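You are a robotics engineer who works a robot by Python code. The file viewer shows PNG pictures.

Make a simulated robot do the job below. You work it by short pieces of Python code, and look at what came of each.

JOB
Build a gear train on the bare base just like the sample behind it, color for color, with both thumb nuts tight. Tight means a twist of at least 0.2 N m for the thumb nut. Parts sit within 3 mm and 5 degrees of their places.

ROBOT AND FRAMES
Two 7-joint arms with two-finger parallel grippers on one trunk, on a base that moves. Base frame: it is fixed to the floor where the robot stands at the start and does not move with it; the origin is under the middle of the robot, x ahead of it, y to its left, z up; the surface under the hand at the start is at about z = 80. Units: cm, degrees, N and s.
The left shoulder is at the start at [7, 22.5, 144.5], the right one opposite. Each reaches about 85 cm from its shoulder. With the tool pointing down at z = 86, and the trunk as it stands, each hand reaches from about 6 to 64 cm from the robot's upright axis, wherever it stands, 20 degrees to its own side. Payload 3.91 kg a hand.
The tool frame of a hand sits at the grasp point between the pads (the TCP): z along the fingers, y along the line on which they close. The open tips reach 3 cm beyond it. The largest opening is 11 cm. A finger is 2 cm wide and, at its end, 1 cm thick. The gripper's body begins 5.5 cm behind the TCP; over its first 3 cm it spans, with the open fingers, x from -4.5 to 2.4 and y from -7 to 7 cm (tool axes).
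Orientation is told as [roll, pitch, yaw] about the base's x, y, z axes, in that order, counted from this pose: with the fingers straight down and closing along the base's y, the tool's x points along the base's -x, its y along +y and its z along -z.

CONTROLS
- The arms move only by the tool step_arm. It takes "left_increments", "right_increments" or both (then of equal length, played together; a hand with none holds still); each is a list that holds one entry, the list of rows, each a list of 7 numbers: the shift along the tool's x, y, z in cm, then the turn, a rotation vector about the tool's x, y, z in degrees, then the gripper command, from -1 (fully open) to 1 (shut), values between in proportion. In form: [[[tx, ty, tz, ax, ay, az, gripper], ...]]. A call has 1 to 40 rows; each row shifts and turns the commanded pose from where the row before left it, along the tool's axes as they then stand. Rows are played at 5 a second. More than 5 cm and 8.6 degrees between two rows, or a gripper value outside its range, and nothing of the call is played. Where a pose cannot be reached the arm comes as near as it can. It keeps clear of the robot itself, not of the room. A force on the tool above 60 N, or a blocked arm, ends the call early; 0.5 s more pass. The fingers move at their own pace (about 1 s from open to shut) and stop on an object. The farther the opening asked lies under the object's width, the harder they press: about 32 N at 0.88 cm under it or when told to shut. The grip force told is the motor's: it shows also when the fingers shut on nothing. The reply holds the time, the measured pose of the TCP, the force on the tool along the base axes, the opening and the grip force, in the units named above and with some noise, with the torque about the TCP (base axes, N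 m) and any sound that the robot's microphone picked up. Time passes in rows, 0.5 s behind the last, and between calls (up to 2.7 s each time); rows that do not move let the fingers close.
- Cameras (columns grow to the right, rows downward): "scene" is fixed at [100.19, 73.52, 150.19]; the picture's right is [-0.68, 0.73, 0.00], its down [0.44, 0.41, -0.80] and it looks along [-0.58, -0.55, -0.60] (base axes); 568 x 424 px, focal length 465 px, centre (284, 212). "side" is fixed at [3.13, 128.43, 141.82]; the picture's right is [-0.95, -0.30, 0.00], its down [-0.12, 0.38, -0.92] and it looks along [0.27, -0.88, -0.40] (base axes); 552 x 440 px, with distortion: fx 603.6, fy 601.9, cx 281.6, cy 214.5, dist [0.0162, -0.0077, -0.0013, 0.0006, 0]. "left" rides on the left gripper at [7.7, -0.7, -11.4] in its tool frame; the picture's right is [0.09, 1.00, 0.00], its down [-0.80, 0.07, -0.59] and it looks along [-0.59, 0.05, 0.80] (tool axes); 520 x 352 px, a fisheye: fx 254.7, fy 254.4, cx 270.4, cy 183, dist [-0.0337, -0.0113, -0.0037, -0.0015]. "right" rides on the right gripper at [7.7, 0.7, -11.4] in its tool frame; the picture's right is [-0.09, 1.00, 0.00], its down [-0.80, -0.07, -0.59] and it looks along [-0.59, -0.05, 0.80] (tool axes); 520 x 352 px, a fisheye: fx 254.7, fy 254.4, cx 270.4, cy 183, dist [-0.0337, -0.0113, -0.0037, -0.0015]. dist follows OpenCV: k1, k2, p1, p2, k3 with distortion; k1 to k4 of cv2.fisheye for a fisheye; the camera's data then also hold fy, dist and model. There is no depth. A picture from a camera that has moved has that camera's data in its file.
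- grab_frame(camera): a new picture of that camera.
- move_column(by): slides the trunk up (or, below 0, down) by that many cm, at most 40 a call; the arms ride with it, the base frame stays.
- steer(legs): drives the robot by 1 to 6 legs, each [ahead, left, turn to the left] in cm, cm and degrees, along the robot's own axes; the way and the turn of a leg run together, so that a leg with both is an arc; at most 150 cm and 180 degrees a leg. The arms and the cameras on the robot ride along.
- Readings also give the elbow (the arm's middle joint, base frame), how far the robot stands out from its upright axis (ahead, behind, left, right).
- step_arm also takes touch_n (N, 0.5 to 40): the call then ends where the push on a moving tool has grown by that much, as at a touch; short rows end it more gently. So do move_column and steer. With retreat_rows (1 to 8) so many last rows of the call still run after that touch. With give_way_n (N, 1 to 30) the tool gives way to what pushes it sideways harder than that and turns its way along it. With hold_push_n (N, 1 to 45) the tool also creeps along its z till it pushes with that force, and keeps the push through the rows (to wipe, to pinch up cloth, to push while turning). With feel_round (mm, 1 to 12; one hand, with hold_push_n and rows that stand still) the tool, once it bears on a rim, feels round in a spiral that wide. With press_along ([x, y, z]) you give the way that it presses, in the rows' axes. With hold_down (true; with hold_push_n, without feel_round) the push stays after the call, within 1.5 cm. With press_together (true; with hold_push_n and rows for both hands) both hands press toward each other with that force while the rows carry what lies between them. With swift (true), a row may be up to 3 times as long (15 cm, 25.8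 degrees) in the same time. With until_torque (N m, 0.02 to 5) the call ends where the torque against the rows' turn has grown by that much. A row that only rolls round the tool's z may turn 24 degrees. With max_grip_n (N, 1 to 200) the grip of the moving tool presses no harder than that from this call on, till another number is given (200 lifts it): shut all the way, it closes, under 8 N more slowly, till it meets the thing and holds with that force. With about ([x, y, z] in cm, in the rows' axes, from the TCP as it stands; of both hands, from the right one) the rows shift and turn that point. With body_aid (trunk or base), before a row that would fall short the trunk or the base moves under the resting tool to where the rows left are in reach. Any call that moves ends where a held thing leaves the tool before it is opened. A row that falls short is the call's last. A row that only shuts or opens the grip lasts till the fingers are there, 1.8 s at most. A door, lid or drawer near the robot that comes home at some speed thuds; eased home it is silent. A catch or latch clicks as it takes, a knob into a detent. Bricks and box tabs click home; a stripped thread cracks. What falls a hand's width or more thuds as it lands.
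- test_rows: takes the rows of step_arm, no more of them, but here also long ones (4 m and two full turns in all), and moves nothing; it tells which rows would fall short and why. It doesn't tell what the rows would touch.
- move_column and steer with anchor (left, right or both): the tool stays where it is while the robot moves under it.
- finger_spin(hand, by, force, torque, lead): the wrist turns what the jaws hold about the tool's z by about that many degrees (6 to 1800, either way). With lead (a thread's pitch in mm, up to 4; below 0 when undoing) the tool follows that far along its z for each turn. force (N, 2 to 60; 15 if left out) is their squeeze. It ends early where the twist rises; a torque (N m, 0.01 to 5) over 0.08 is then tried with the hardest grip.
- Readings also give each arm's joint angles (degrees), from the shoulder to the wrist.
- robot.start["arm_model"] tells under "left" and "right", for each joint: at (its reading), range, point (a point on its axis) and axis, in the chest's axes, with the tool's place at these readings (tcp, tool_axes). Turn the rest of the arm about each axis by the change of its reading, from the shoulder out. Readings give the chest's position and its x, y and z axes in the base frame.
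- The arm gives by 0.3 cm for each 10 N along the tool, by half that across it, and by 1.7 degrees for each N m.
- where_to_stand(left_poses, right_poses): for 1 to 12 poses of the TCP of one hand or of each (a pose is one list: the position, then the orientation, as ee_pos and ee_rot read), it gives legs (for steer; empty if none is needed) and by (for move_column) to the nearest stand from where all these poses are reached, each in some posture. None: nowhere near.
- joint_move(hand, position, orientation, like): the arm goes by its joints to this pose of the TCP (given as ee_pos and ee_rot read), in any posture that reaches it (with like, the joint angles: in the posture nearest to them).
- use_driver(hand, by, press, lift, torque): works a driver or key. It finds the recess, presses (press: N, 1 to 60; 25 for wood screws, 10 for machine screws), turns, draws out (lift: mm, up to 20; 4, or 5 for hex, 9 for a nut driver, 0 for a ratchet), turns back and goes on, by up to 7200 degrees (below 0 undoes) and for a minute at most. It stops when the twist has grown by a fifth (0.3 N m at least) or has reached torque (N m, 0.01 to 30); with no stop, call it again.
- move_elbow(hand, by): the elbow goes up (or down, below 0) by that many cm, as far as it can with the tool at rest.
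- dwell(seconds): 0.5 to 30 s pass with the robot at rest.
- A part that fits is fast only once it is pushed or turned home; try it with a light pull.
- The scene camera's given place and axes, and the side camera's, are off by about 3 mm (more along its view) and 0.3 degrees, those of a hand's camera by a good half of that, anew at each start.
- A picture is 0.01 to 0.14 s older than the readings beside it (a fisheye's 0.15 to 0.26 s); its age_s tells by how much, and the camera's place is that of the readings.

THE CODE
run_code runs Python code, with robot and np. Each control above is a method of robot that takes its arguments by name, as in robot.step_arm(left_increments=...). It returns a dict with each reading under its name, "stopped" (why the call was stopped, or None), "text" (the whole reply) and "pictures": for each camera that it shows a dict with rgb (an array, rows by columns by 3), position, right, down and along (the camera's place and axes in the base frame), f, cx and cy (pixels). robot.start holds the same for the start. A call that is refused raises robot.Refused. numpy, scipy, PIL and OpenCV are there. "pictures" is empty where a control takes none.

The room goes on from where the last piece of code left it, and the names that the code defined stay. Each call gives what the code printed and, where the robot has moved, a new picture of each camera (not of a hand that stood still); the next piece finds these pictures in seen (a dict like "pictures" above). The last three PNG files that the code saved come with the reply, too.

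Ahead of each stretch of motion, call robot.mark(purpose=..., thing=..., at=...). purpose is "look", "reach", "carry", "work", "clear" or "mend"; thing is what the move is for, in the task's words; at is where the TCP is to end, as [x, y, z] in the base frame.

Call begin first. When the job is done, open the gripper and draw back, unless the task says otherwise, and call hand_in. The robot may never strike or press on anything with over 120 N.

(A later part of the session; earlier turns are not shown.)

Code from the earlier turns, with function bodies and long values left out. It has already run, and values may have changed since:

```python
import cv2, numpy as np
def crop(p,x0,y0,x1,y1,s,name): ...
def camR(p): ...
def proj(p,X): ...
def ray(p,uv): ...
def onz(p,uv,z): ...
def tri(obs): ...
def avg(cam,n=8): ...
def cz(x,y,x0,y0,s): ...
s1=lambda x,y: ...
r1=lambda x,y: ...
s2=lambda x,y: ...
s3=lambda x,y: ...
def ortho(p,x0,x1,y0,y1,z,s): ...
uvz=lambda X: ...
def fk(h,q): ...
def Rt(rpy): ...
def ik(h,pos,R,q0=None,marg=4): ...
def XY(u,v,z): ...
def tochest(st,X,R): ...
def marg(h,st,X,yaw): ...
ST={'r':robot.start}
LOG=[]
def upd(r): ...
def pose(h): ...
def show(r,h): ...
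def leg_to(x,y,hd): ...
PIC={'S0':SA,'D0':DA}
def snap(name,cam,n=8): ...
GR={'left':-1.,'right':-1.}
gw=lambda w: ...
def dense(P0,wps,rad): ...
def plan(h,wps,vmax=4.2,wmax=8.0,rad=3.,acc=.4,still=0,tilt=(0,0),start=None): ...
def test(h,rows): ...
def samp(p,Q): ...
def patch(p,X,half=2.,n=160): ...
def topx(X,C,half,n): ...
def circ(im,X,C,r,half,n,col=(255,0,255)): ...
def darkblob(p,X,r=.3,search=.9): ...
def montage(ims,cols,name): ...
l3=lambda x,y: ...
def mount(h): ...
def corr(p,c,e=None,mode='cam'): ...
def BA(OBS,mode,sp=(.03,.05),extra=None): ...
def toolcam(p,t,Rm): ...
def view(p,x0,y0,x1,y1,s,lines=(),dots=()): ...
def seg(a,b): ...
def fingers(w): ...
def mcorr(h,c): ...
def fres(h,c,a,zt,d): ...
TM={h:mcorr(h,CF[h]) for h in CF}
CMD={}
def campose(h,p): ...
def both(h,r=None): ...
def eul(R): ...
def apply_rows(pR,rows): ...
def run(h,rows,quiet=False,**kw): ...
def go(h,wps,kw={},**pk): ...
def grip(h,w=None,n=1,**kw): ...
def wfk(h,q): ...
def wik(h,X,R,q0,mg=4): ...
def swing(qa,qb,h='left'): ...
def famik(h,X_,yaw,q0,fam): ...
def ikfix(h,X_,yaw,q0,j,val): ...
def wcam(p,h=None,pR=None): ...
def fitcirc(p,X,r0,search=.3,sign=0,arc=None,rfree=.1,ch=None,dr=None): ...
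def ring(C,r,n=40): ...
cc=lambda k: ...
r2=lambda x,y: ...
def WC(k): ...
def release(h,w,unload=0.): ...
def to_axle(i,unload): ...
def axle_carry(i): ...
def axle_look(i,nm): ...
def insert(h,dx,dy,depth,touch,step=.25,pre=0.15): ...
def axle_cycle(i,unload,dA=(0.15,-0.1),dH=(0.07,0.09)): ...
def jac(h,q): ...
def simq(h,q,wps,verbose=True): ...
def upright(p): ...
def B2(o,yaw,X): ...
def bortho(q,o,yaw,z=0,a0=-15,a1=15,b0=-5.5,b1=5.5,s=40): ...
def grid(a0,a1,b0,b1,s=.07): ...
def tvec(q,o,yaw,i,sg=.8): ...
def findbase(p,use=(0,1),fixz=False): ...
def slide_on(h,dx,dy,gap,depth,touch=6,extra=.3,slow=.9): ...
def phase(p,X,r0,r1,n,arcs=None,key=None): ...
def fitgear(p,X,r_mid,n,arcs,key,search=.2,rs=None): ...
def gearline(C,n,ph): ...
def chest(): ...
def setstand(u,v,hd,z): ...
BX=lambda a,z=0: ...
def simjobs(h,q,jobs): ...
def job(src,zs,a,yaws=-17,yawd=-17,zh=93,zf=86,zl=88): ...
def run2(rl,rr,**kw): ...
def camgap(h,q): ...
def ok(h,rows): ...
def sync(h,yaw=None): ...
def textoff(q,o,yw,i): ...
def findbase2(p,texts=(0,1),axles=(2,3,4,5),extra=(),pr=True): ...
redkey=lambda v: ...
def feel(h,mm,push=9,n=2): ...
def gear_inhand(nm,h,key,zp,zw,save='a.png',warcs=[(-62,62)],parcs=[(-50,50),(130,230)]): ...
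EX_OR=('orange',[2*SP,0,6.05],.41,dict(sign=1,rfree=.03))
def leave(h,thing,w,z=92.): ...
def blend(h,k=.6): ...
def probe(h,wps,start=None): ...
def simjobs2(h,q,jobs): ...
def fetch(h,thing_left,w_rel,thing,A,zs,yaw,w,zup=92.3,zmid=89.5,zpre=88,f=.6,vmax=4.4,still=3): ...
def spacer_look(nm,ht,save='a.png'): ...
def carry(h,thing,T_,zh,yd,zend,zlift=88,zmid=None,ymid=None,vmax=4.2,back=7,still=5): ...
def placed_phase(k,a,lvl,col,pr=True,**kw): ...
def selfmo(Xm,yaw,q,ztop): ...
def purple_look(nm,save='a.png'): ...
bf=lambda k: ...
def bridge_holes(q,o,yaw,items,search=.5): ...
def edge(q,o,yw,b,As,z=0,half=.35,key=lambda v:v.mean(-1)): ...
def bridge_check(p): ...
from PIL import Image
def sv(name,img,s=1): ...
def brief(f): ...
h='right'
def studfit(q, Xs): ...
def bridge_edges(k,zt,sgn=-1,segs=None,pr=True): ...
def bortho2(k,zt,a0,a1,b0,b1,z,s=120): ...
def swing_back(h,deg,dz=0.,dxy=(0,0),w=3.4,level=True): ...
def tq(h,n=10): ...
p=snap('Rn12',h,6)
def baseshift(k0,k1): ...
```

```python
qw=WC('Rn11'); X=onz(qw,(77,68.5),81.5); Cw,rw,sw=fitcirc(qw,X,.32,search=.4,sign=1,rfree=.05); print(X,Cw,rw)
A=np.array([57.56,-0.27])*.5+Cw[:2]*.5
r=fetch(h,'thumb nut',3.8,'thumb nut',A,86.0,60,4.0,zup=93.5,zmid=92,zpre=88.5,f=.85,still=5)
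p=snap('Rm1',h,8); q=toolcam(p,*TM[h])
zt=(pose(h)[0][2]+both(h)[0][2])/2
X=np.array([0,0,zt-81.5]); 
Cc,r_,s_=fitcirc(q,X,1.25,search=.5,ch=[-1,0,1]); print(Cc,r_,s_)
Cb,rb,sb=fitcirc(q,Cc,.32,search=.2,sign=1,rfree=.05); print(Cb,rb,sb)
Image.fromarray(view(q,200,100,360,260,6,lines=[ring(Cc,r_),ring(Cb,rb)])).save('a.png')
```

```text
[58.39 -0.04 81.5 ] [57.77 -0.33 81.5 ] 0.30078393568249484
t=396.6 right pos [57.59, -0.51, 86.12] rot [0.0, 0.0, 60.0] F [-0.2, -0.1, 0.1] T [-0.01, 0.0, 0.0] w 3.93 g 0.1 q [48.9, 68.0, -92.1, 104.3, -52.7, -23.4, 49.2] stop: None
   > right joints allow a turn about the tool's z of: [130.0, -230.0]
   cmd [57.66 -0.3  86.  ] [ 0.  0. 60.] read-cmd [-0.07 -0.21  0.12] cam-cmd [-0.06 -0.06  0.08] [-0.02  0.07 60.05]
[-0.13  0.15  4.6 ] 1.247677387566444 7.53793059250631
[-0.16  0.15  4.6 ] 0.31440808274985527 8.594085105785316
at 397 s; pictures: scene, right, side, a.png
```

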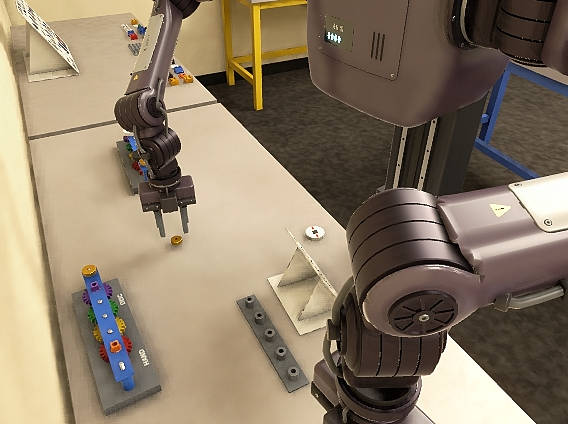

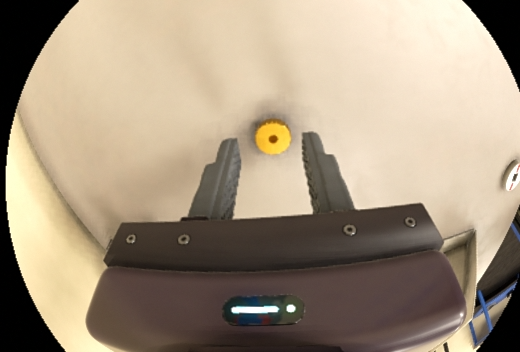

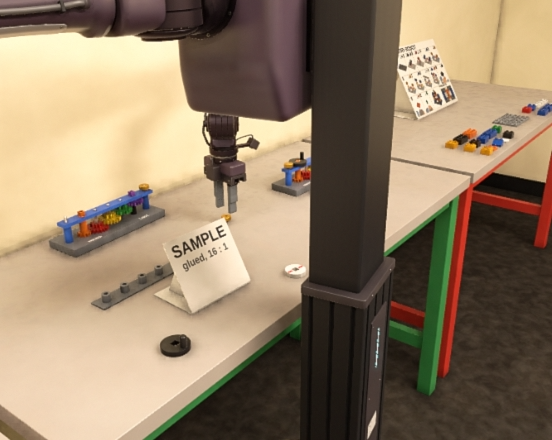

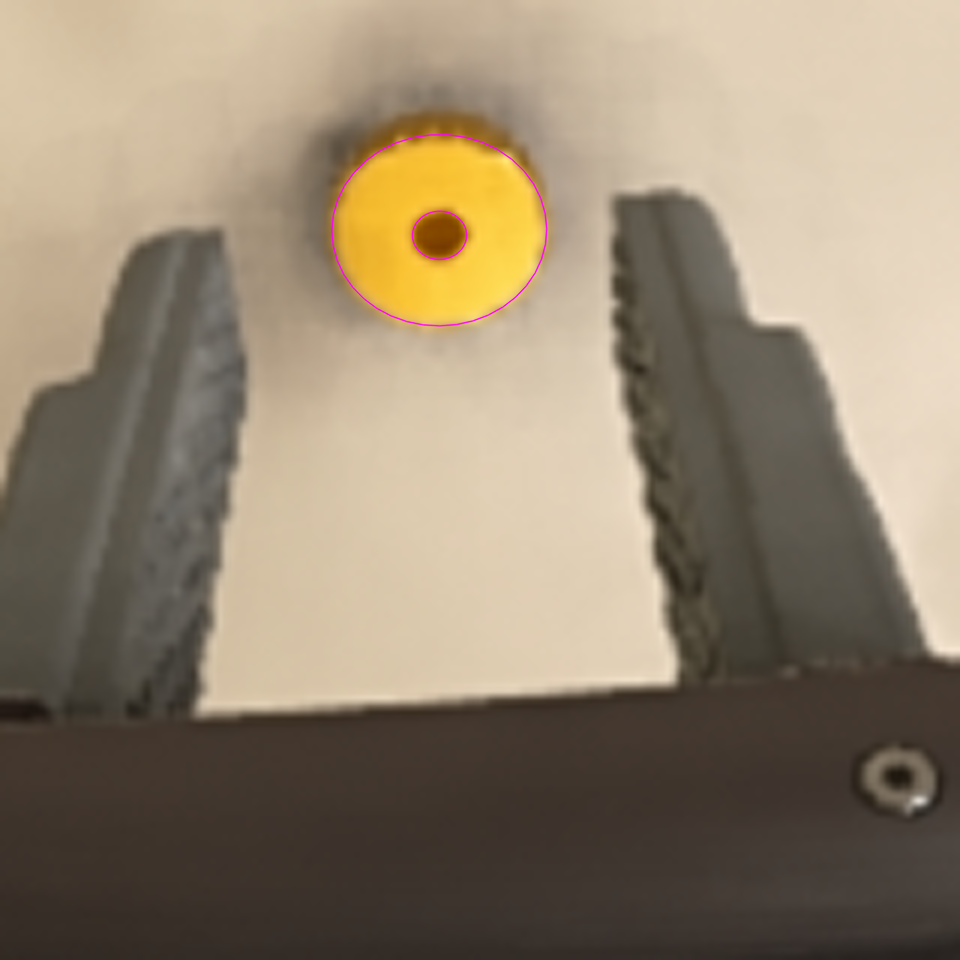

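```python
dx,dy=Cb[0],Cb[1]; dz=zt-83.5
robot.mark(purpose='reach',thing='thumb nut',at=[57.55,-0.25,83.5])
g=GR[h]
rows=[[dx*.5,dy*.5,dz*.3,0,0,0,g],[dx*.5,dy*.5,dz*.4,0,0,0,g],[0,0,dz*.22,0,0,0,gw(3.6)],[0,0,dz*.08,0,0,0,gw(3.4)],[0,0,0,0,0,0,1.]]
r=run(h,[[float(x) for x in r_] for r_ in rows]+[[0,0,0,0,0,0,1.]])
p=snap('Rm2',h,8); q=toolcam(p,*TM[h]); zt=(pose(h)[0][2]+both(h)[0][2])/2
X=np.array([0,0,zt-81.5]); Cb,rb,sb=fitcirc(q,X,.32,search=.3,sign=1,rfree=.05); print(Cb,rb,sb)
NUT=dict(off=Cb[:2].copy(),below=zt-80.0); print(NUT)
assert 2.25<ST['r']['right_width']<2.55 and np.hypot(*Cb[:2])<.2
T1=BX(11.8); blend(h,.6)
r=carry(h,'thumb nut',T1,94.8,60,90.8,zlift=92,zmid=95,back=8,still=6)
p=snap('Rm3',h,10)
o,yw,qu,Rm=findbase2(p,texts=(0,1),axles=(),extra=[EX_OR])
q=toolcam(p,*TM[h]); Xs=Rm.T@B2(o,yw,[11.8,0,6.28])[0]; Xb=Rm.T@B2(o,yw,[11.8,0,4.88])[0]; print(Xs,Xb)
Image.fromarray(view(q,200,40,360,200,6,lines=[ring(Xs,.28),ring(Xb,.3),ring([*NUT['off'],NUT['below']-1.5],1.25)])).save('a.png')
Image.fromarray(view(q,250,100,290,140,20,lines=[ring(Xs,.28),ring(Xb,.3)])).save('b.png')
```

```text
t=398.4 right pos [57.52, -0.11, 83.41] rot [0.0, -0.1, 60.1] F [1.3, 0.1, 0.3] T [-0.01, -0.01, 0.0] w 2.33 g 32.0 q [46.4, 65.2, -93.0, 100.1, -48.5, -23.8, 46.9] stop: None
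   > right joints allow a turn about the tool's z of: [130.0, -230.0]
   cmd [57.62 -0.09 83.4 ] [ 0.  0. 60.] read-cmd [-0.1  -0.02  0.01] cam-cmd [-0.07 -0.01  0.13] [-0.08 -0.13 60.12]
[-0.02 -0.03  1.97] 0.31940141893306007 8.88696459338076
{'off': array([-0.02, -0.03]), 'below': np.float64(3.4709354911893513)}
t=403.1 right pos [85.46, 24.99, 94.81] rot [0.0, -0.1, 60.0] F [-0.1, -0.6, 0.1] T [-0.03, 0.0, 0.01] w 2.33 g 32.3 q [74.9, 1.0, -97.0, 45.0, -73.9, -5.8, 64.6] stop: None
   > right joints allow a turn about the tool's z of: [120.0, -270.0]
   cmd [85.38 25.08 94.8 ] [ 0.  0. 60.] read-cmd [ 0.08 -0.09  0.01] cam-cmd [ 0.04 -0.12  0.07] [-0.1  -0.04 60.15]
   base world [81.81 13.75 82.02] yaw 73.04 [('text0', [-0.2, 0.2]), ('orange', [0.4, -0.7])]
[0.05 0.2  6.54] [0.05 0.2  7.94]
at 403 s; pictures: scene, right, side, a.png, b.png
```

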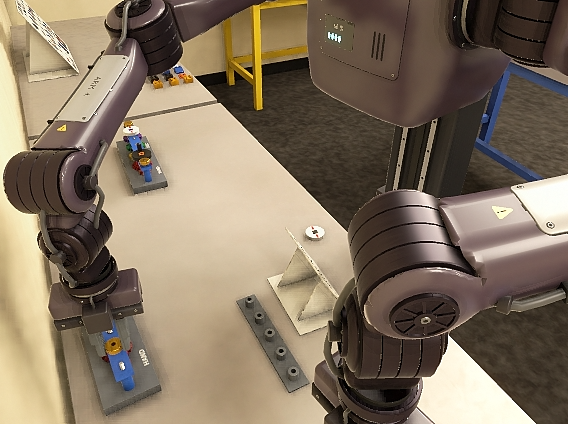

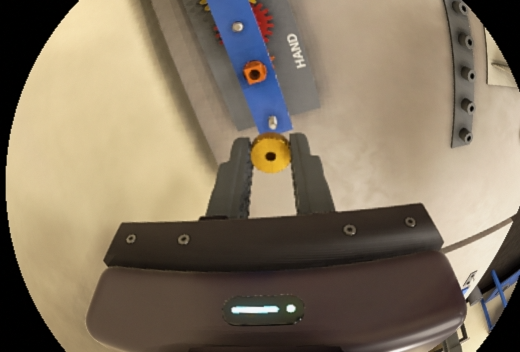

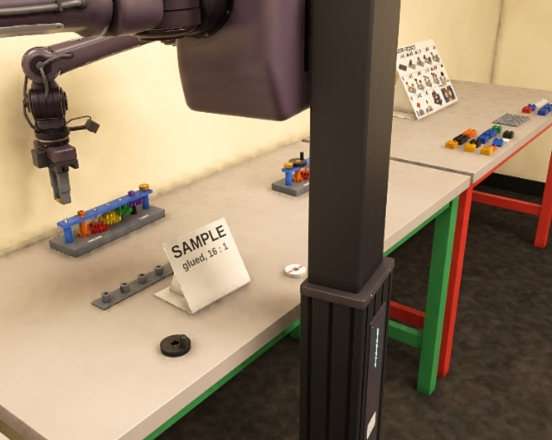

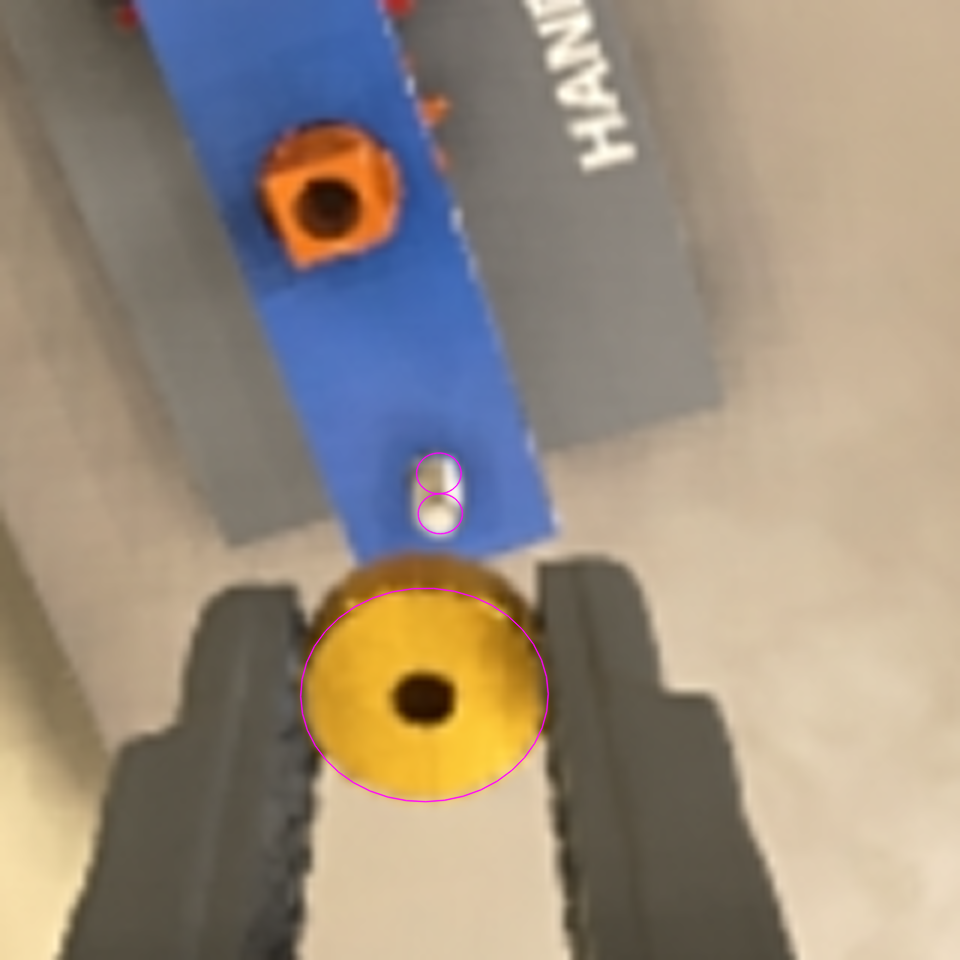

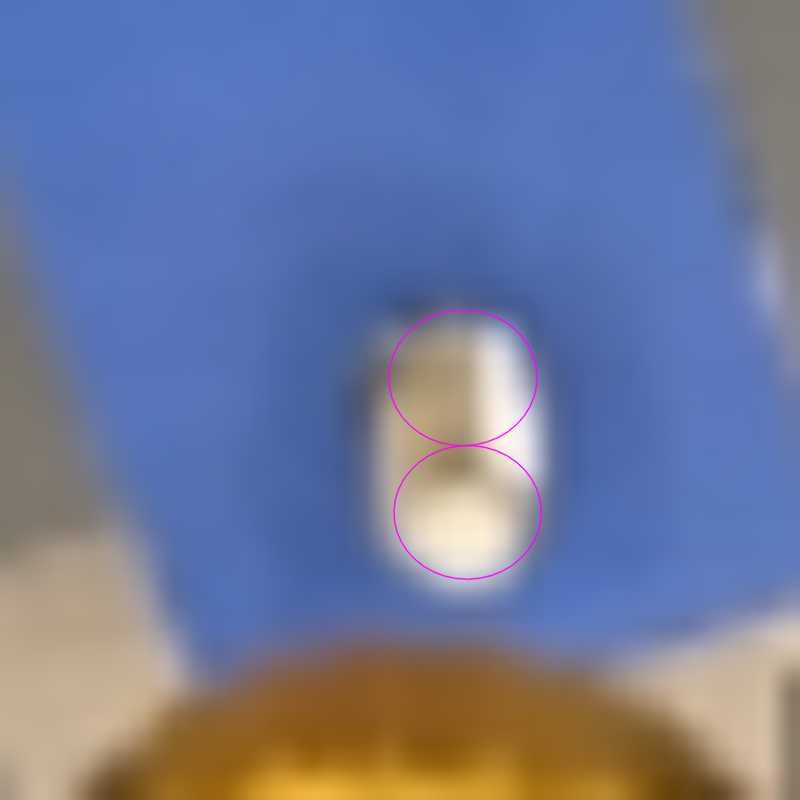

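```python
tx,ty=Xs[0]-.08-NUT['off'][0],Xs[1]-.015-NUT['off'][1]; gap=Xs[2]-NUT['below']; print(tx,ty,gap)
robot.mark(purpose='carry',thing='thumb nut',at=[85.3,25.05,90.75])
r=slide_on(h,tx,ty,gap,1.0,touch=4,extra=.35,slow=1.7)
p=snap('Rm4',h,8); q=toolcam(p,*TM[h]); zt=(pose(h)[0][2]+both(h)[0][2])/2; print('nut bottom',zt-NUT['below'])
Cb,rb,sb=fitcirc(q,[0,0,1.97],.32,search=.3,sign=1,rfree=.05); print(Cb,rb,sb)
o,yw,qu,Rm=findbase2(p,texts=(0,1),axles=(),extra=[EX_OR]); Xs=Rm.T@B2(o,yw,[11.8,0,6.28])[0]; print(Xs)
Image.fromarray(view(q,200,40,360,200,6)).save('a.png')
```

```text
-0.015162738740531156 0.21442595599708314 3.0663818417779316
t=405.7 right pos [85.16, 25.17, 91.65] rot [-0.1, 0.0, 60.1] F [0.0, 1.1, 0.1] T [0.0, 0.01, 0.03] w 2.33 g 31.2 q [71.8, -1.6, -98.6, 39.4, -70.6, -5.6, 62.0] stop: stopped in row 10 (right hand): the force on the tool changed by as much as was asked; the commanded pose now lies on the row's line, as far along as the tool got
   > right joints allow a turn about the tool's z of: [210.0, -270.0]
   > stopped in row 10 (right hand): the force on the tool changed by as much as was asked; the commanded pose now lies on the row's line, as far along as the tool got
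   cmd [85.2  25.2  90.38] [ 0.  0. 60.] read-cmd [-0.04 -0.03  1.27] cam-cmd [0.05 0.06 1.39] [-0.12 -0.01 60.04]
nut bottom 88.2419462594365
[-0.02 -0.03  1.97] 0.3169162667231773 9.729646841048329
   base world [81.91 13.8  82.07] yaw 73.04 [('text0', [-0.2, 0.2]), ('orange', [0.4, -0.7])]
[ 0.04 -0.18  3.36]
at 406 s; pictures: scene, right, side, a.png
```

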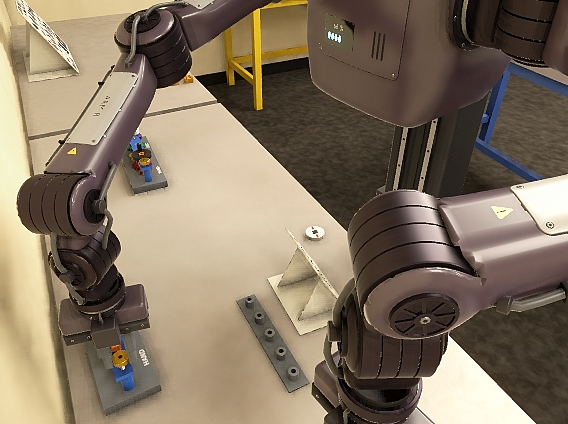

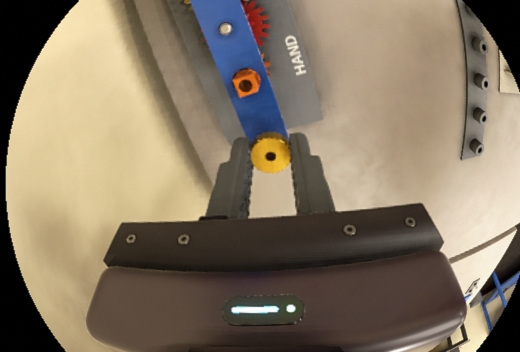

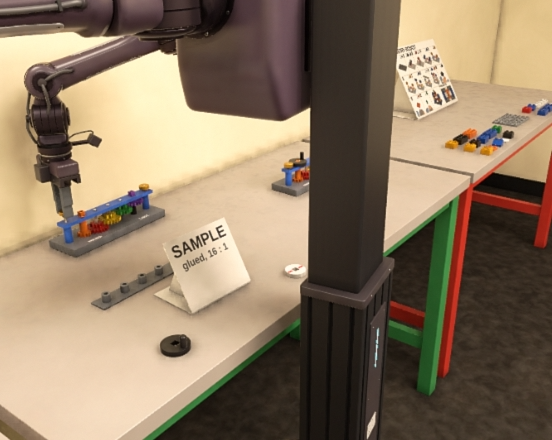

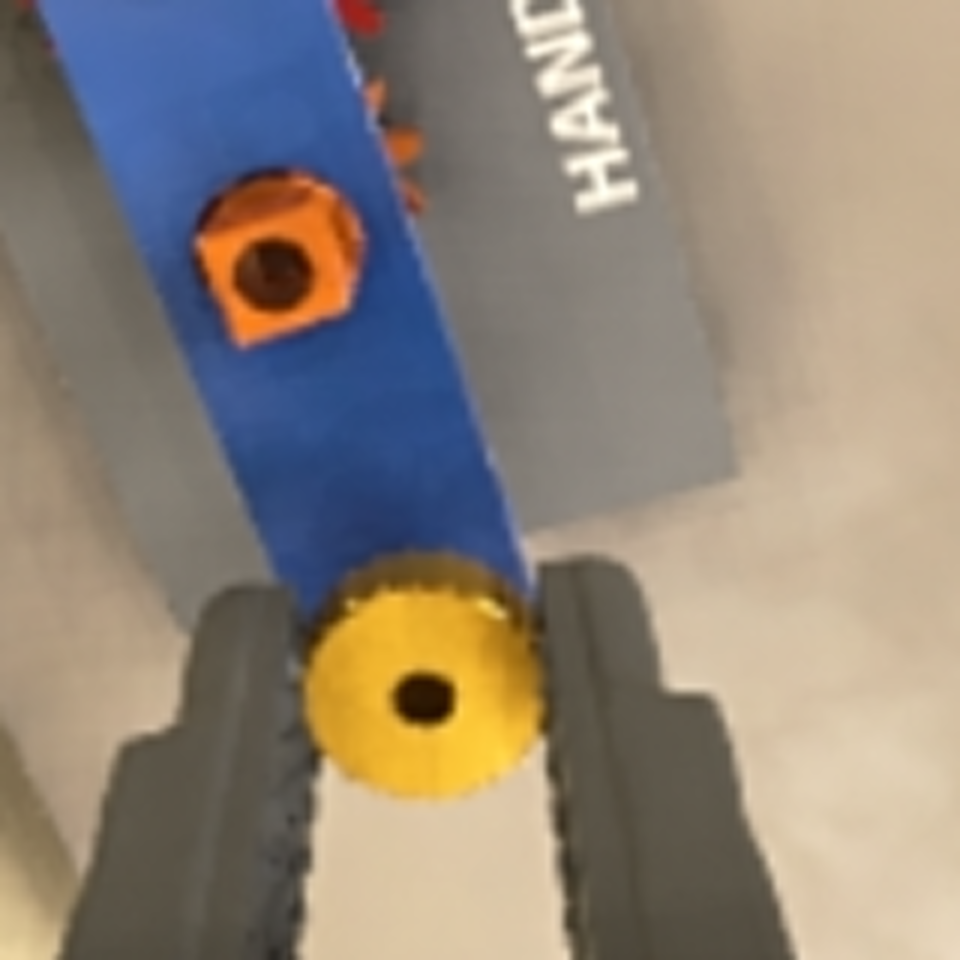

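```python
tx,ty=Xs[0]-.08-NUT['off'][0],Xs[1]-.015-NUT['off'][1]; print(tx,ty)
robot.mark(purpose='carry',thing='thumb nut',at=[85.35,25.1,90.75])
g=GR[h]
rows=[[tx/2,ty/2,0,0,0,0,g]]*2+[[0,0,0,0,0,0,g]]+[[0,0,.12,0,0,0,g]]*11
r=run(h,[[float(x) for x in r_] for r_ in rows],touch_n=5)
p=snap('Rm5',h,8); q=toolcam(p,*TM[h]); zt=(pose(h)[0][2]+both(h)[0][2])/2; print('nut bottom',zt-NUT['below'])
Cb,rb,sb=fitcirc(q,[0,0,1.97],.32,search=.3,sign=1,rfree=.05); print(Cb,rb,sb)
o,yw,qu,Rm=findbase2(p,texts=(0,1),axles=(),extra=[EX_OR]); Xs=Rm.T@B2(o,yw,[11.8,0,6.28])[0]; print(Xs)
Image.fromarray(view(q,200,40,360,200,6)).save('a.png')
```

```text
-0.027735777228620456 -0.16662468626223897
t=408.9 right pos [85.39, 25.19, 90.66] rot [0.0, 0.0, 60.1] F [-2.1, 1.2, 0.3] T [0.0, 0.03, 0.02] w 2.33 g 31.7 q [70.8, -3.4, -99.4, 35.5, -69.5, -4.7, 60.1] stop: stopped in row 13 (right hand): the force on the tool changed by as much as was asked; the commanded pose now lies on the row's line, as far along as the tool got
   > right joints allow a turn about the tool's z of: [210.0, -270.0]
   > stopped in row 13 (right hand): the force on the tool changed by as much as was asked; the commanded pose now lies on the row's line, as far along as the tool got
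   cmd [85.36 25.14 90.39] [ 0.  0. 60.] read-cmd [0.03 0.05 0.27] cam-cmd [0.2  0.06 0.37] [ 0.11 -0.09 60.14]
nut bottom 87.2409369466688
[-0.02 -0.03  1.97] 0.3179439934052858 8.070823166129834
   base world [82.   13.84 82.11] yaw 73.04 [('text0', [-0.2, 0.2]), ('orange', [0.4, -0.6])]
[ 0.07 -0.    2.32]
at 409 s; pictures: scene, right, side, a.png
```

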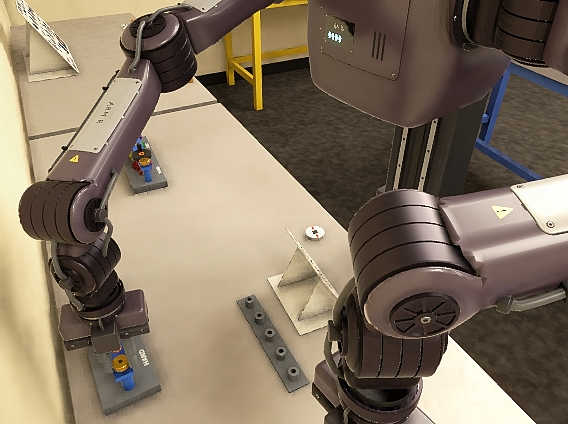

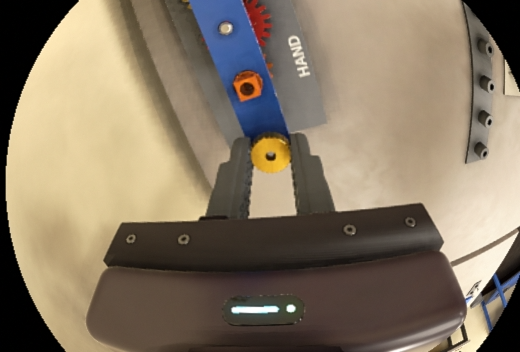

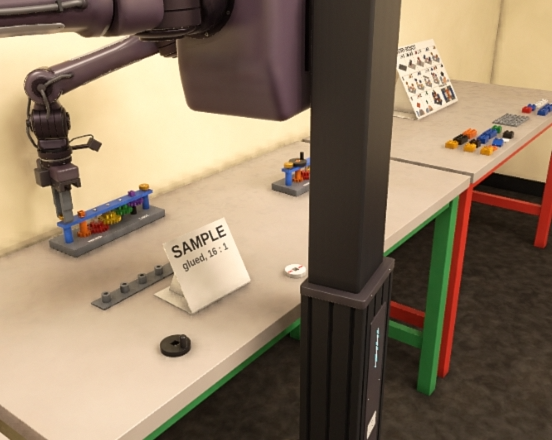

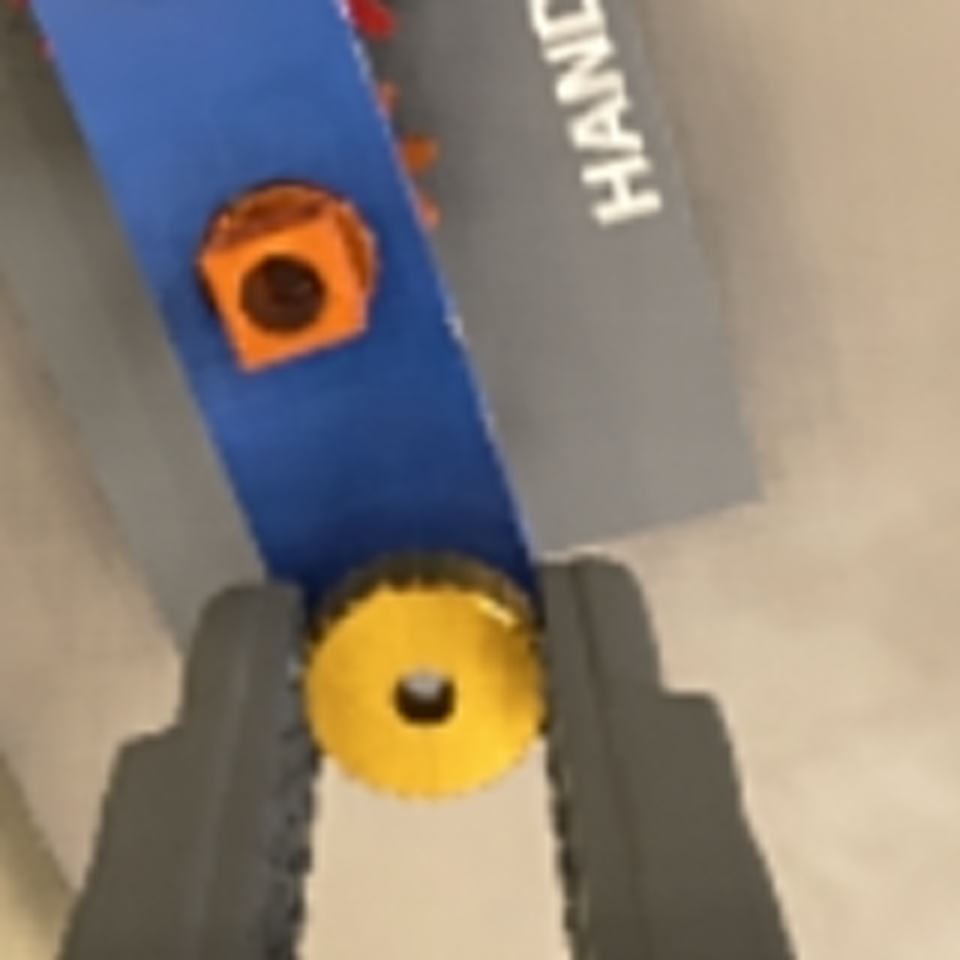

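```python
robot.mark(purpose='work',thing='thumb nut',at=[85.4,25.15,90.3])
r=upd(robot.finger_spin(hand='right',by=1800,force=15,lead=1.0,torque=0.3)); show(r,h); print(sync(h)); print(r['text'].split('chest axes')[1])
p=snap('Rm6',h,8); q=toolcam(p,*TM[h])
o,yw,qu,Rm=findbase2(p,texts=(0,1),axles=())
snap('S7','scene',6); print(baseshift('S3','S7'))
Image.fromarray(view(q,200,60,360,220,6)).save('a.png')
```

```text
t=475.4 right pos [85.46, 25.14, 90.48] rot [-0.6, -0.3, -131.9] F [0.2, 0.4, 1.4] T [0.01, -0.01, 0.01] w 3.66 g 0.1 q [29.9, -11.3, -18.7, 55.8, -4.7, -88.0, 148.9] stop: None
   > fingers rolled: 1090.0
   > strokes: 7
(array([85.35, 25.05, 90.48]), array([  -0.58,   -0.43, -131.83]))
: [[0.9867, -0.1627, -0.004], [0.1627, 0.9867, -0.0018], [0.0043, 0.0011, 1.0]]
fingers rolled: 1090.0
strokes: 7
Traceback (most recent call last):
  File "code131", line 5, in <module>
    o,yw,qu,Rm=findbase2(p,texts=(0,1),axles=())
               ~~~~~~~~~^^^^^^^^^^^^^^^^^^^^^^^^
  File "code58", line 26, in findbase2
    s=least_squares(f,np.r_[o0,yw],loss='soft_l1')
  File "code58", line 25, in f
    def f(x): return np.r_[np.concatenate([(proj(q,B2(x[:3],x[3],c))[0]-uv)/sg for _,c,uv,sg in F]),(x[2]-o0[2])/.08,(x[3]-yw)/.12]
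                           ~~~~~~~~~~~~~~^^^^^^^^^^^^^^^^^^^^^^^^^^^^^^^^^^^^^^^^^^^^^^^^^^^^^^^^^^
ValueError: need at least one array to concatenate
at 475 s; pictures: scene, right, side
```

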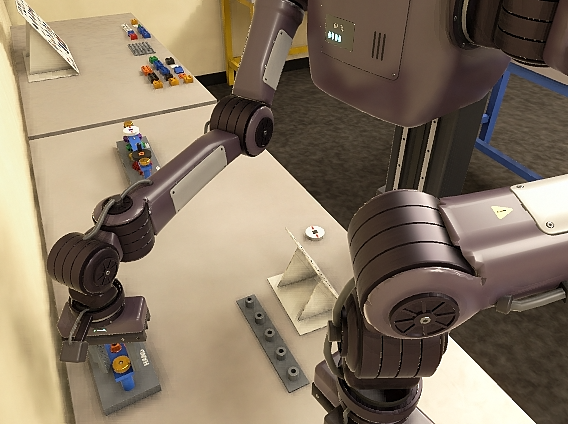

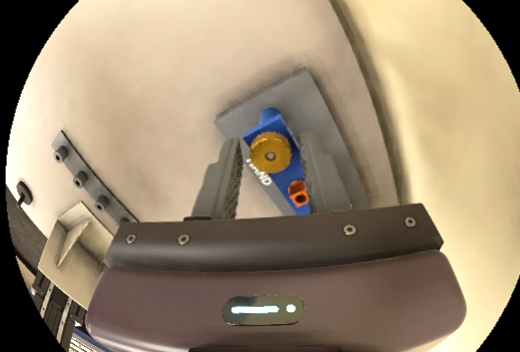

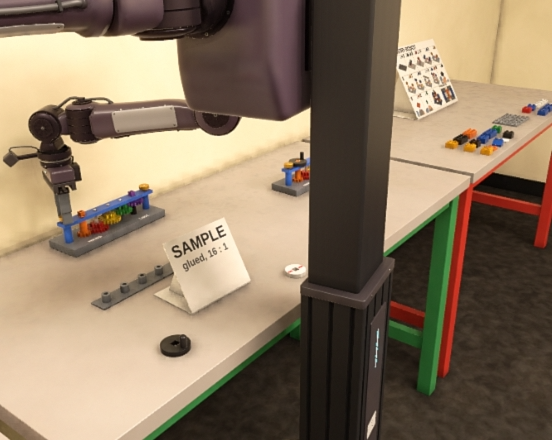

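```python
snap('S7','scene',6); print(baseshift('S3','S7'))
q=toolcam(PIC['Rm6'],*TM[h]); zt=CMD[h][0][2]
Cb,rb,sb=fitcirc(q,[0,0,zt-88.45],1.25,search=.3,ch=[-1,0,1]); print(Cb,rb,sb)
rows=swing_back(h,205,dz=.1,level=False); print(len(rows),test(h,rows+[[0,0,.002,0,0,8.2,1]]*25))
robot.mark(purpose='work',thing='thumb nut',at=[85.4,25.15,90.3])
r=run(h,rows+[[0,0,0,0,0,0,gw(3.4)],[0,0,0,0,0,0,1.]]); sync(h)
```

```text
[[0.28, 0.09], [0.06, 0.15], [0.84, 0.23]]
[ 0.01 -0.04  2.03] 1.2706908554003782 6.428352749821882
14 every row is in reach
t=479.3 right pos [85.64, 25.19, 90.23] rot [0.5, 0.2, 73.4] F [-2.4, -1.1, -0.4] T [0.03, 0.09, -0.02] w 2.37 g 31.9 q [53.9, -3.9, -45.3, 31.0, -70.8, -54.6, 17.0] stop: None
   > right joints allow a turn about the tool's z of: [210.0, -250.0]
   cmd [85.35 25.05 90.38] [ 0.71  0.14 73.17] read-cmd [ 0.29  0.14 -0.15] cam-cmd [-0.    0.28 -0.13] [ 0.57  0.23 73.43]
at 479 s; pictures: scene, right, side
```

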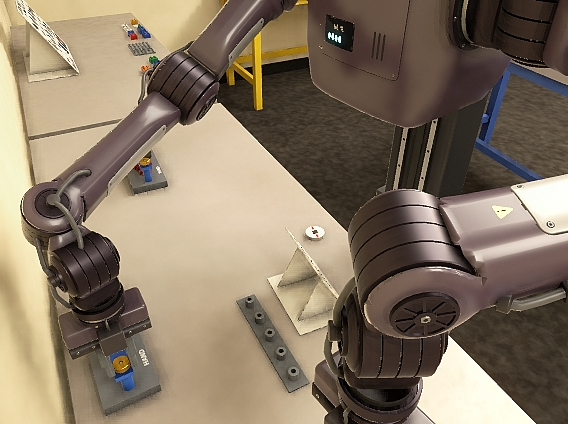

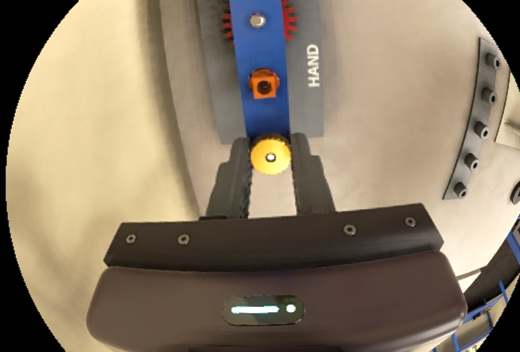

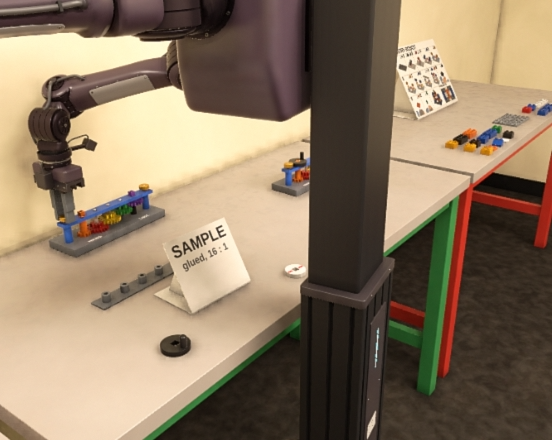

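```python
rows=[[0,0,.001,0,0,4.,1.]]+[[0,0,.002,0,0,7.6,1.]]*24+[[0,0,.001,0,0,4.,1.]]
r=run(h,ok(h,rows),until_torque=.15); sync(h)
snap('S8','scene',6); print(baseshift('S3','S8'))
```

```text
t=484.8 right pos [85.63, 25.18, 90.2] rot [-0.4, 0.2, -117.0] F [-1.0, 3.0, 0.5] T [0.04, -0.01, 0.05] w 2.35 g 31.7 q [30.0, -10.5, -18.0, 55.8, -12.5, -87.3, 140.9] stop: None
   > right joints allow a turn about the tool's z of: [20.0, -360.0]
   cmd [85.49 25.26 90.19] [  -0.49   -0.31 -116.98] read-cmd [ 0.14 -0.08  0.01] cam-cmd [-0.05 -0.26 -0.01] [  -0.31   -0.04 -117.  ]
[[0.09, 0.04], [0.02, 0.14], [0.96, -2.23]]
at 485 s; pictures: scene, right, side
```

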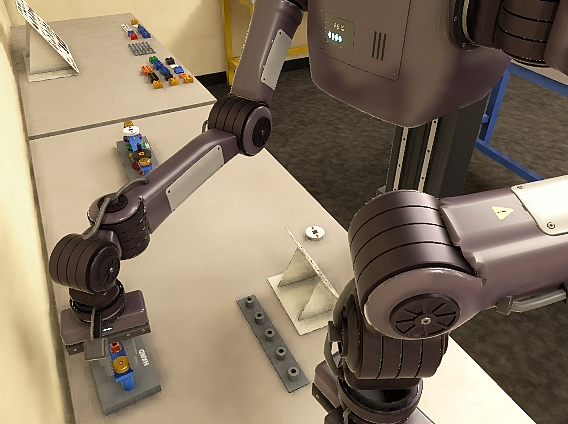

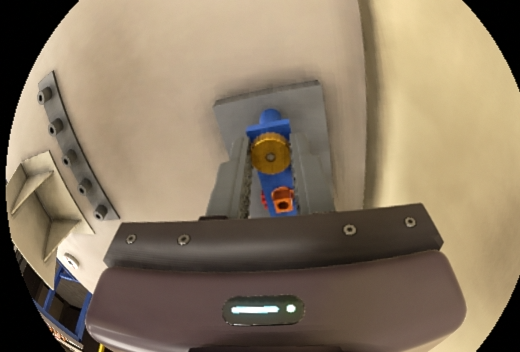

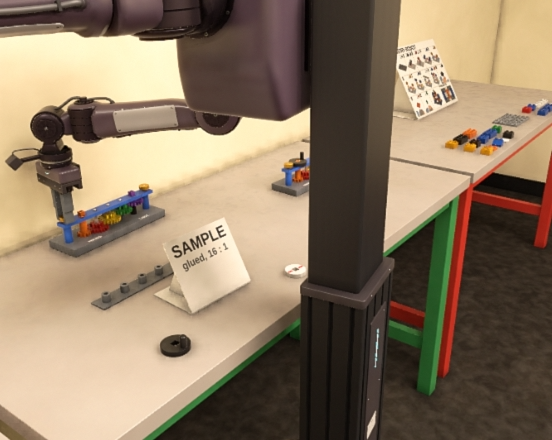

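```python
rows=[[0,0,0,0,0,0,gw(3.4)]]+swing_back(h,202,dz=0,level=False)
r=run(h,ok(h,rows)+[[0,0,0,0,0,0,gw(3.4)],[0,0,0,0,0,0,1.]]); sync(h)
rows=[[0,0,.001,0,0,4.,1.]]+[[0,0,.002,0,0,7.,1.]]*14+[[0,0,.001,0,0,4.2,1.]]*25
r=run(h,ok(h,rows),until_torque=.15); sync(h)
snap('S9','scene',6); print(baseshift('S3','S9'))
```

```text
t=489.3 right pos [85.51, 25.29, 90.2] rot [0.7, -0.2, 84.8] F [-2.1, 1.4, 0.5] T [-0.04, 0.07, 0.02] w 2.38 g 32.0 q [55.0, -3.9, -48.1, 30.1, -71.1, -51.5, 6.9] stop: None
   > right joints allow a turn about the tool's z of: [220.0, -240.0]
   cmd [85.54 25.09 90.19] [ 0.3  -0.21 85.  ] read-cmd [-0.03  0.2   0.01] cam-cmd [-0.13  0.15  0.06] [ 0.65 -0.22 84.89]
t=496.9 right pos [85.33, 25.06, 90.29] rot [-0.4, 0.3, -80.7] F [1.4, -2.3, -0.2] T [-0.04, -0.03, -0.12] w 2.38 g 32.4 q [33.0, -9.0, -17.1, 52.4, -32.6, -85.8, 123.0] stop: stopped in row 31 (right hand): the torque grew by the amount asked; the commanded pose is now the measured one
   > right joints allow a turn about the tool's z of: [50.0, -360.0]
   > stopped in row 31 (right hand): the torque grew by the amount asked; the commanded pose is now the measured one
   cmd [85.46 25.26 90.17] [  -0.7    -0.12 -122.15] read-cmd [-0.13 -0.2   0.12] cam-cmd [-0.02 -0.16  0.15] [ -0.26   0.19 -80.71]
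[[-0.03, 0.12], [-0.02, 0.11], [2.86, 9.6]]
at 497 s; pictures: scene, right, side
```

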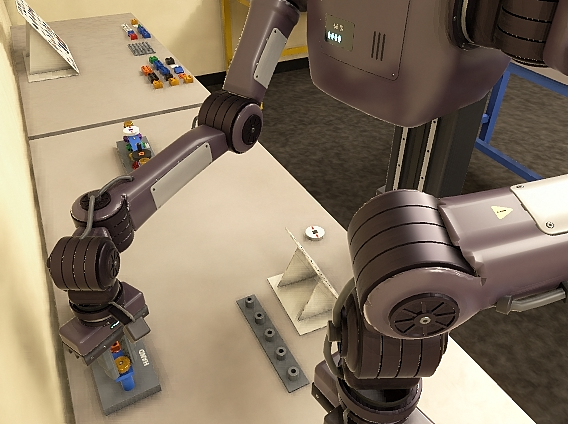

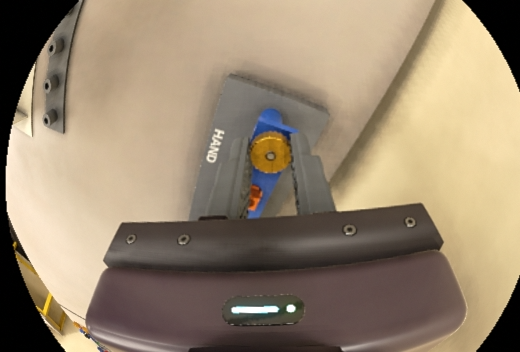

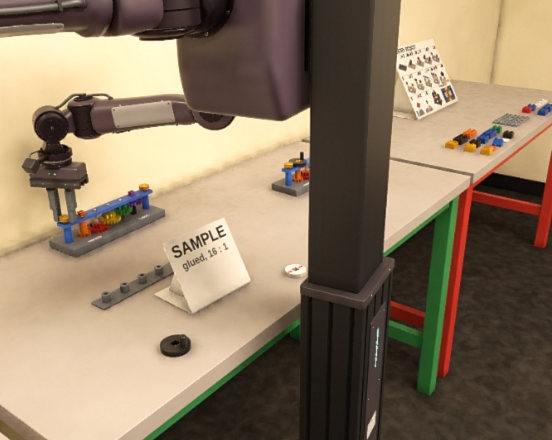

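```python
r=run(h,[[0,0,.0003,0,0,1.,1.]]*26,until_torque=.3); sync(h)
snap('S10','scene',6); print(baseshift('S3','S10'))
p=snap('Rm7',h,8); q=toolcam(p,*TM[h]); Image.fromarray(view(q,200,60,360,220,6)).save('a.png')
```

```text
t=504.7 right pos [85.3, 25.01, 90.28] rot [-0.4, 0.0, -105.9] F [0.2, 0.4, -0.2] T [0.01, -0.07, 0.15] w 2.34 g 32.1 q [30.8, -10.0, -17.5, 55.1, -19.1, -87.1, 135.6] stop: None
   > right joints allow a turn about the tool's z of: [20.0, -360.0]
   cmd [85.38 25.08 90.3 ] [  -0.4     0.07 -106.7 ] read-cmd [-0.08 -0.07 -0.02] cam-cmd [-0.06 -0.06  0.06] [  -0.23    0.18 -105.77]
[[0.09, 0.06], [-0.08, 0.14], [1.05, -20.15]]
at 505 s; pictures: scene, right, side, a.png
```

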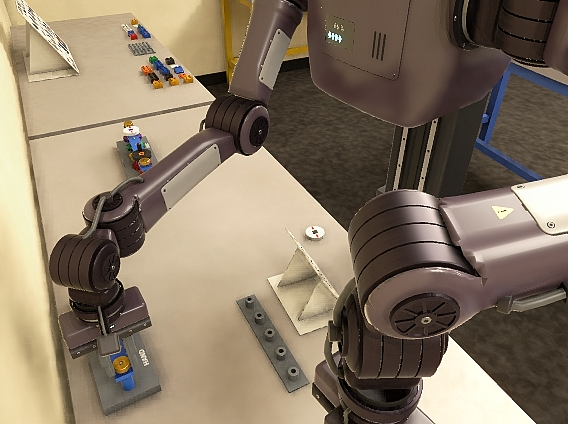

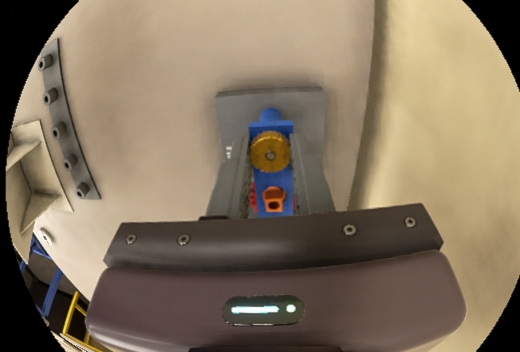

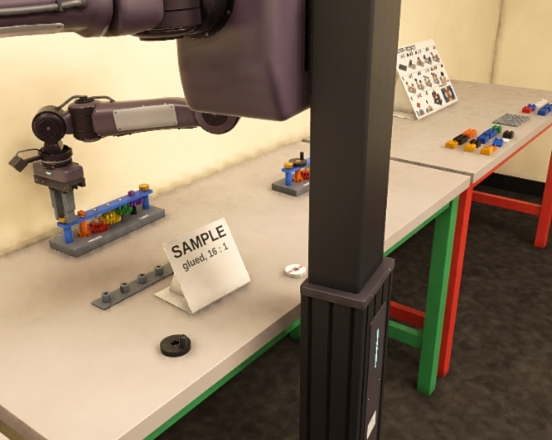

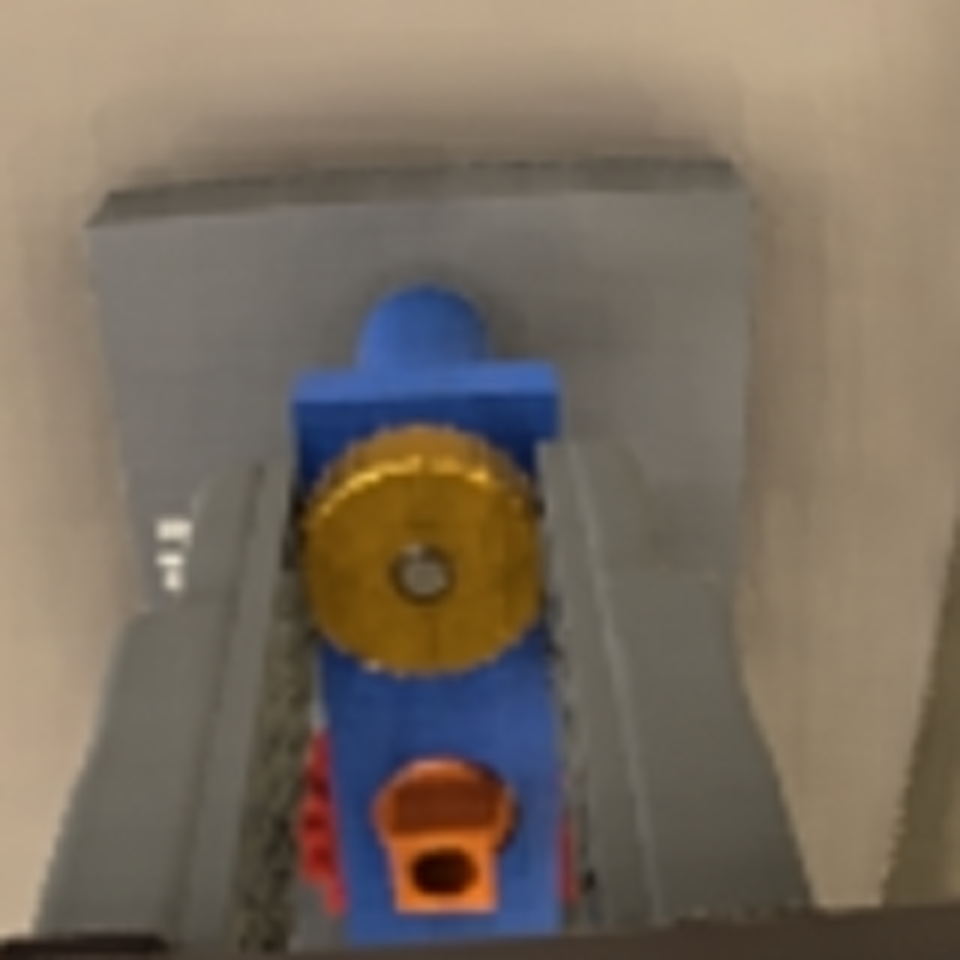

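```python
for i in range(5):
    r=upd(robot.dwell(seconds=.5)); print(r['time_s'],r['right_wrist_torque'],r['right_ee_rot'],r.get('right_mean force'),[k for k in r if 'torque' in k])
for l in LOG[-24:]:
    if 'right_wrist_torque' in l: print(l['time_s'],l['right_wrist_torque'],l['right_wrist_force'],l['right_ee_rot'][2],(l['stopped'] or '')[:60])
```

```text
505.2 [-0.08, -0.16, 0.11] [-0.3, 0.1, -106.0] [-0.21, 0.49, -0.3] ['left_wrist_torque', 'right_wrist_torque']
505.7 [0.18, 0.1, 0.04] [-0.3, 0.1, -106.1] [-0.34, 0.92, 0.21] ['left_wrist_torque', 'right_wrist_torque']
506.2 [0.09, 0.06, 0.02] [-0.3, 0.1, -106.1] [-0.45, 1.14, -0.26] ['left_wrist_torque', 'right_wrist_torque']
506.8 [0.09, -0.1, 0.04] [-0.4, 0.0, -106.1] [-0.25, 1.13, -0.09] ['left_wrist_torque', 'right_wrist_torque']
507.3 [-0.07, -0.16, 0.0] [-0.4, 0.2, -106.2] [-0.42, 1.11, -0.35] ['left_wrist_torque', 'right_wrist_torque']
288.8 [0.0, 0.0, 0.01] [-0.1, -0.7, -0.9] 42.0 stopped in row 4 (right hand): the force on the tool changed
315.1 [0.02, 0.02, -0.02] [0.3, 0.1, -0.1] 41.7 
374.7 [0.02, -0.02, -0.04] [-0.6, 0.3, 0.8] -59.1 
377.6 [0.04, -0.02, 0.02] [-2.3, 1.3, -0.1] 66.3 
384.3 [-0.01, 0.08, -0.14] [0.2, 0.7, -0.2] -37.8 stopped in row 27 (right hand): the torque grew by the amoun
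385.3 [-0.03, -0.01, -0.1] [0.1, -1.8, -0.2] -38.5 stopped in row 3 (right hand): the torque grew by the amount
390.9 [-0.06, 0.04, -0.05] [-0.3, -1.4, 0.1] -50.0 stopped in row 13 (right hand): the torque grew by the amoun
391.8 [-0.02, -0.01, 0.03] [-0.7, -0.3, 0.3] -50.0 
396.6 [-0.01, 0.0, 0.0] [-0.2, -0.1, 0.1] 60.0 
398.4 [-0.01, -0.01, 0.0] [1.3, 0.1, 0.3] 60.1 
403.1 [-0.03, 0.0, 0.01] [-0.1, -0.6, 0.1] 60.0 
405.7 [0.0, 0.01, 0.03] [0.0, 1.1, 0.1] 60.1 stopped in row 10 (right hand): the force on the tool change
408.9 [0.0, 0.03, 0.02] [-2.1, 1.2, 0.3] 60.1 stopped in row 13 (right hand): the force on the tool change
475.4 [0.01, -0.01, 0.01] [0.2, 0.4, 1.4] -131.9 
479.3 [0.03, 0.09, -0.02] [-2.4, -1.1, -0.4] 73.4 
484.8 [0.04, -0.01, 0.05] [-1.0, 3.0, 0.5] -117.0 
489.3 [-0.04, 0.07, 0.02] [-2.1, 1.4, 0.5] 84.8 
496.9 [-0.04, -0.03, -0.12] [1.4, -2.3, -0.2] -80.7 stopped in row 31 (right hand): the torque grew by the amoun
504.7 [0.01, -0.07, 0.15] [0.2, 0.4, -0.2] -105.9 
505.2 [-0.08, -0.16, 0.11] [-0.5, 0.3, -0.2] -106.0 
505.7 [0.18, 0.1, 0.04] [-1.0, 1.2, 0.4] -106.1 
506.2 [0.09, 0.06, 0.02] [-0.4, 0.1, -0.3] -106.1 
506.8 [0.09, -0.1, 0.04] [-0.8, 0.6, 0.8] -106.1 
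507.3 [-0.07, -0.16, 0.0] [-1.4, 2.2, -0.7] -106.2
at 507 s; pictures: scene, side
```

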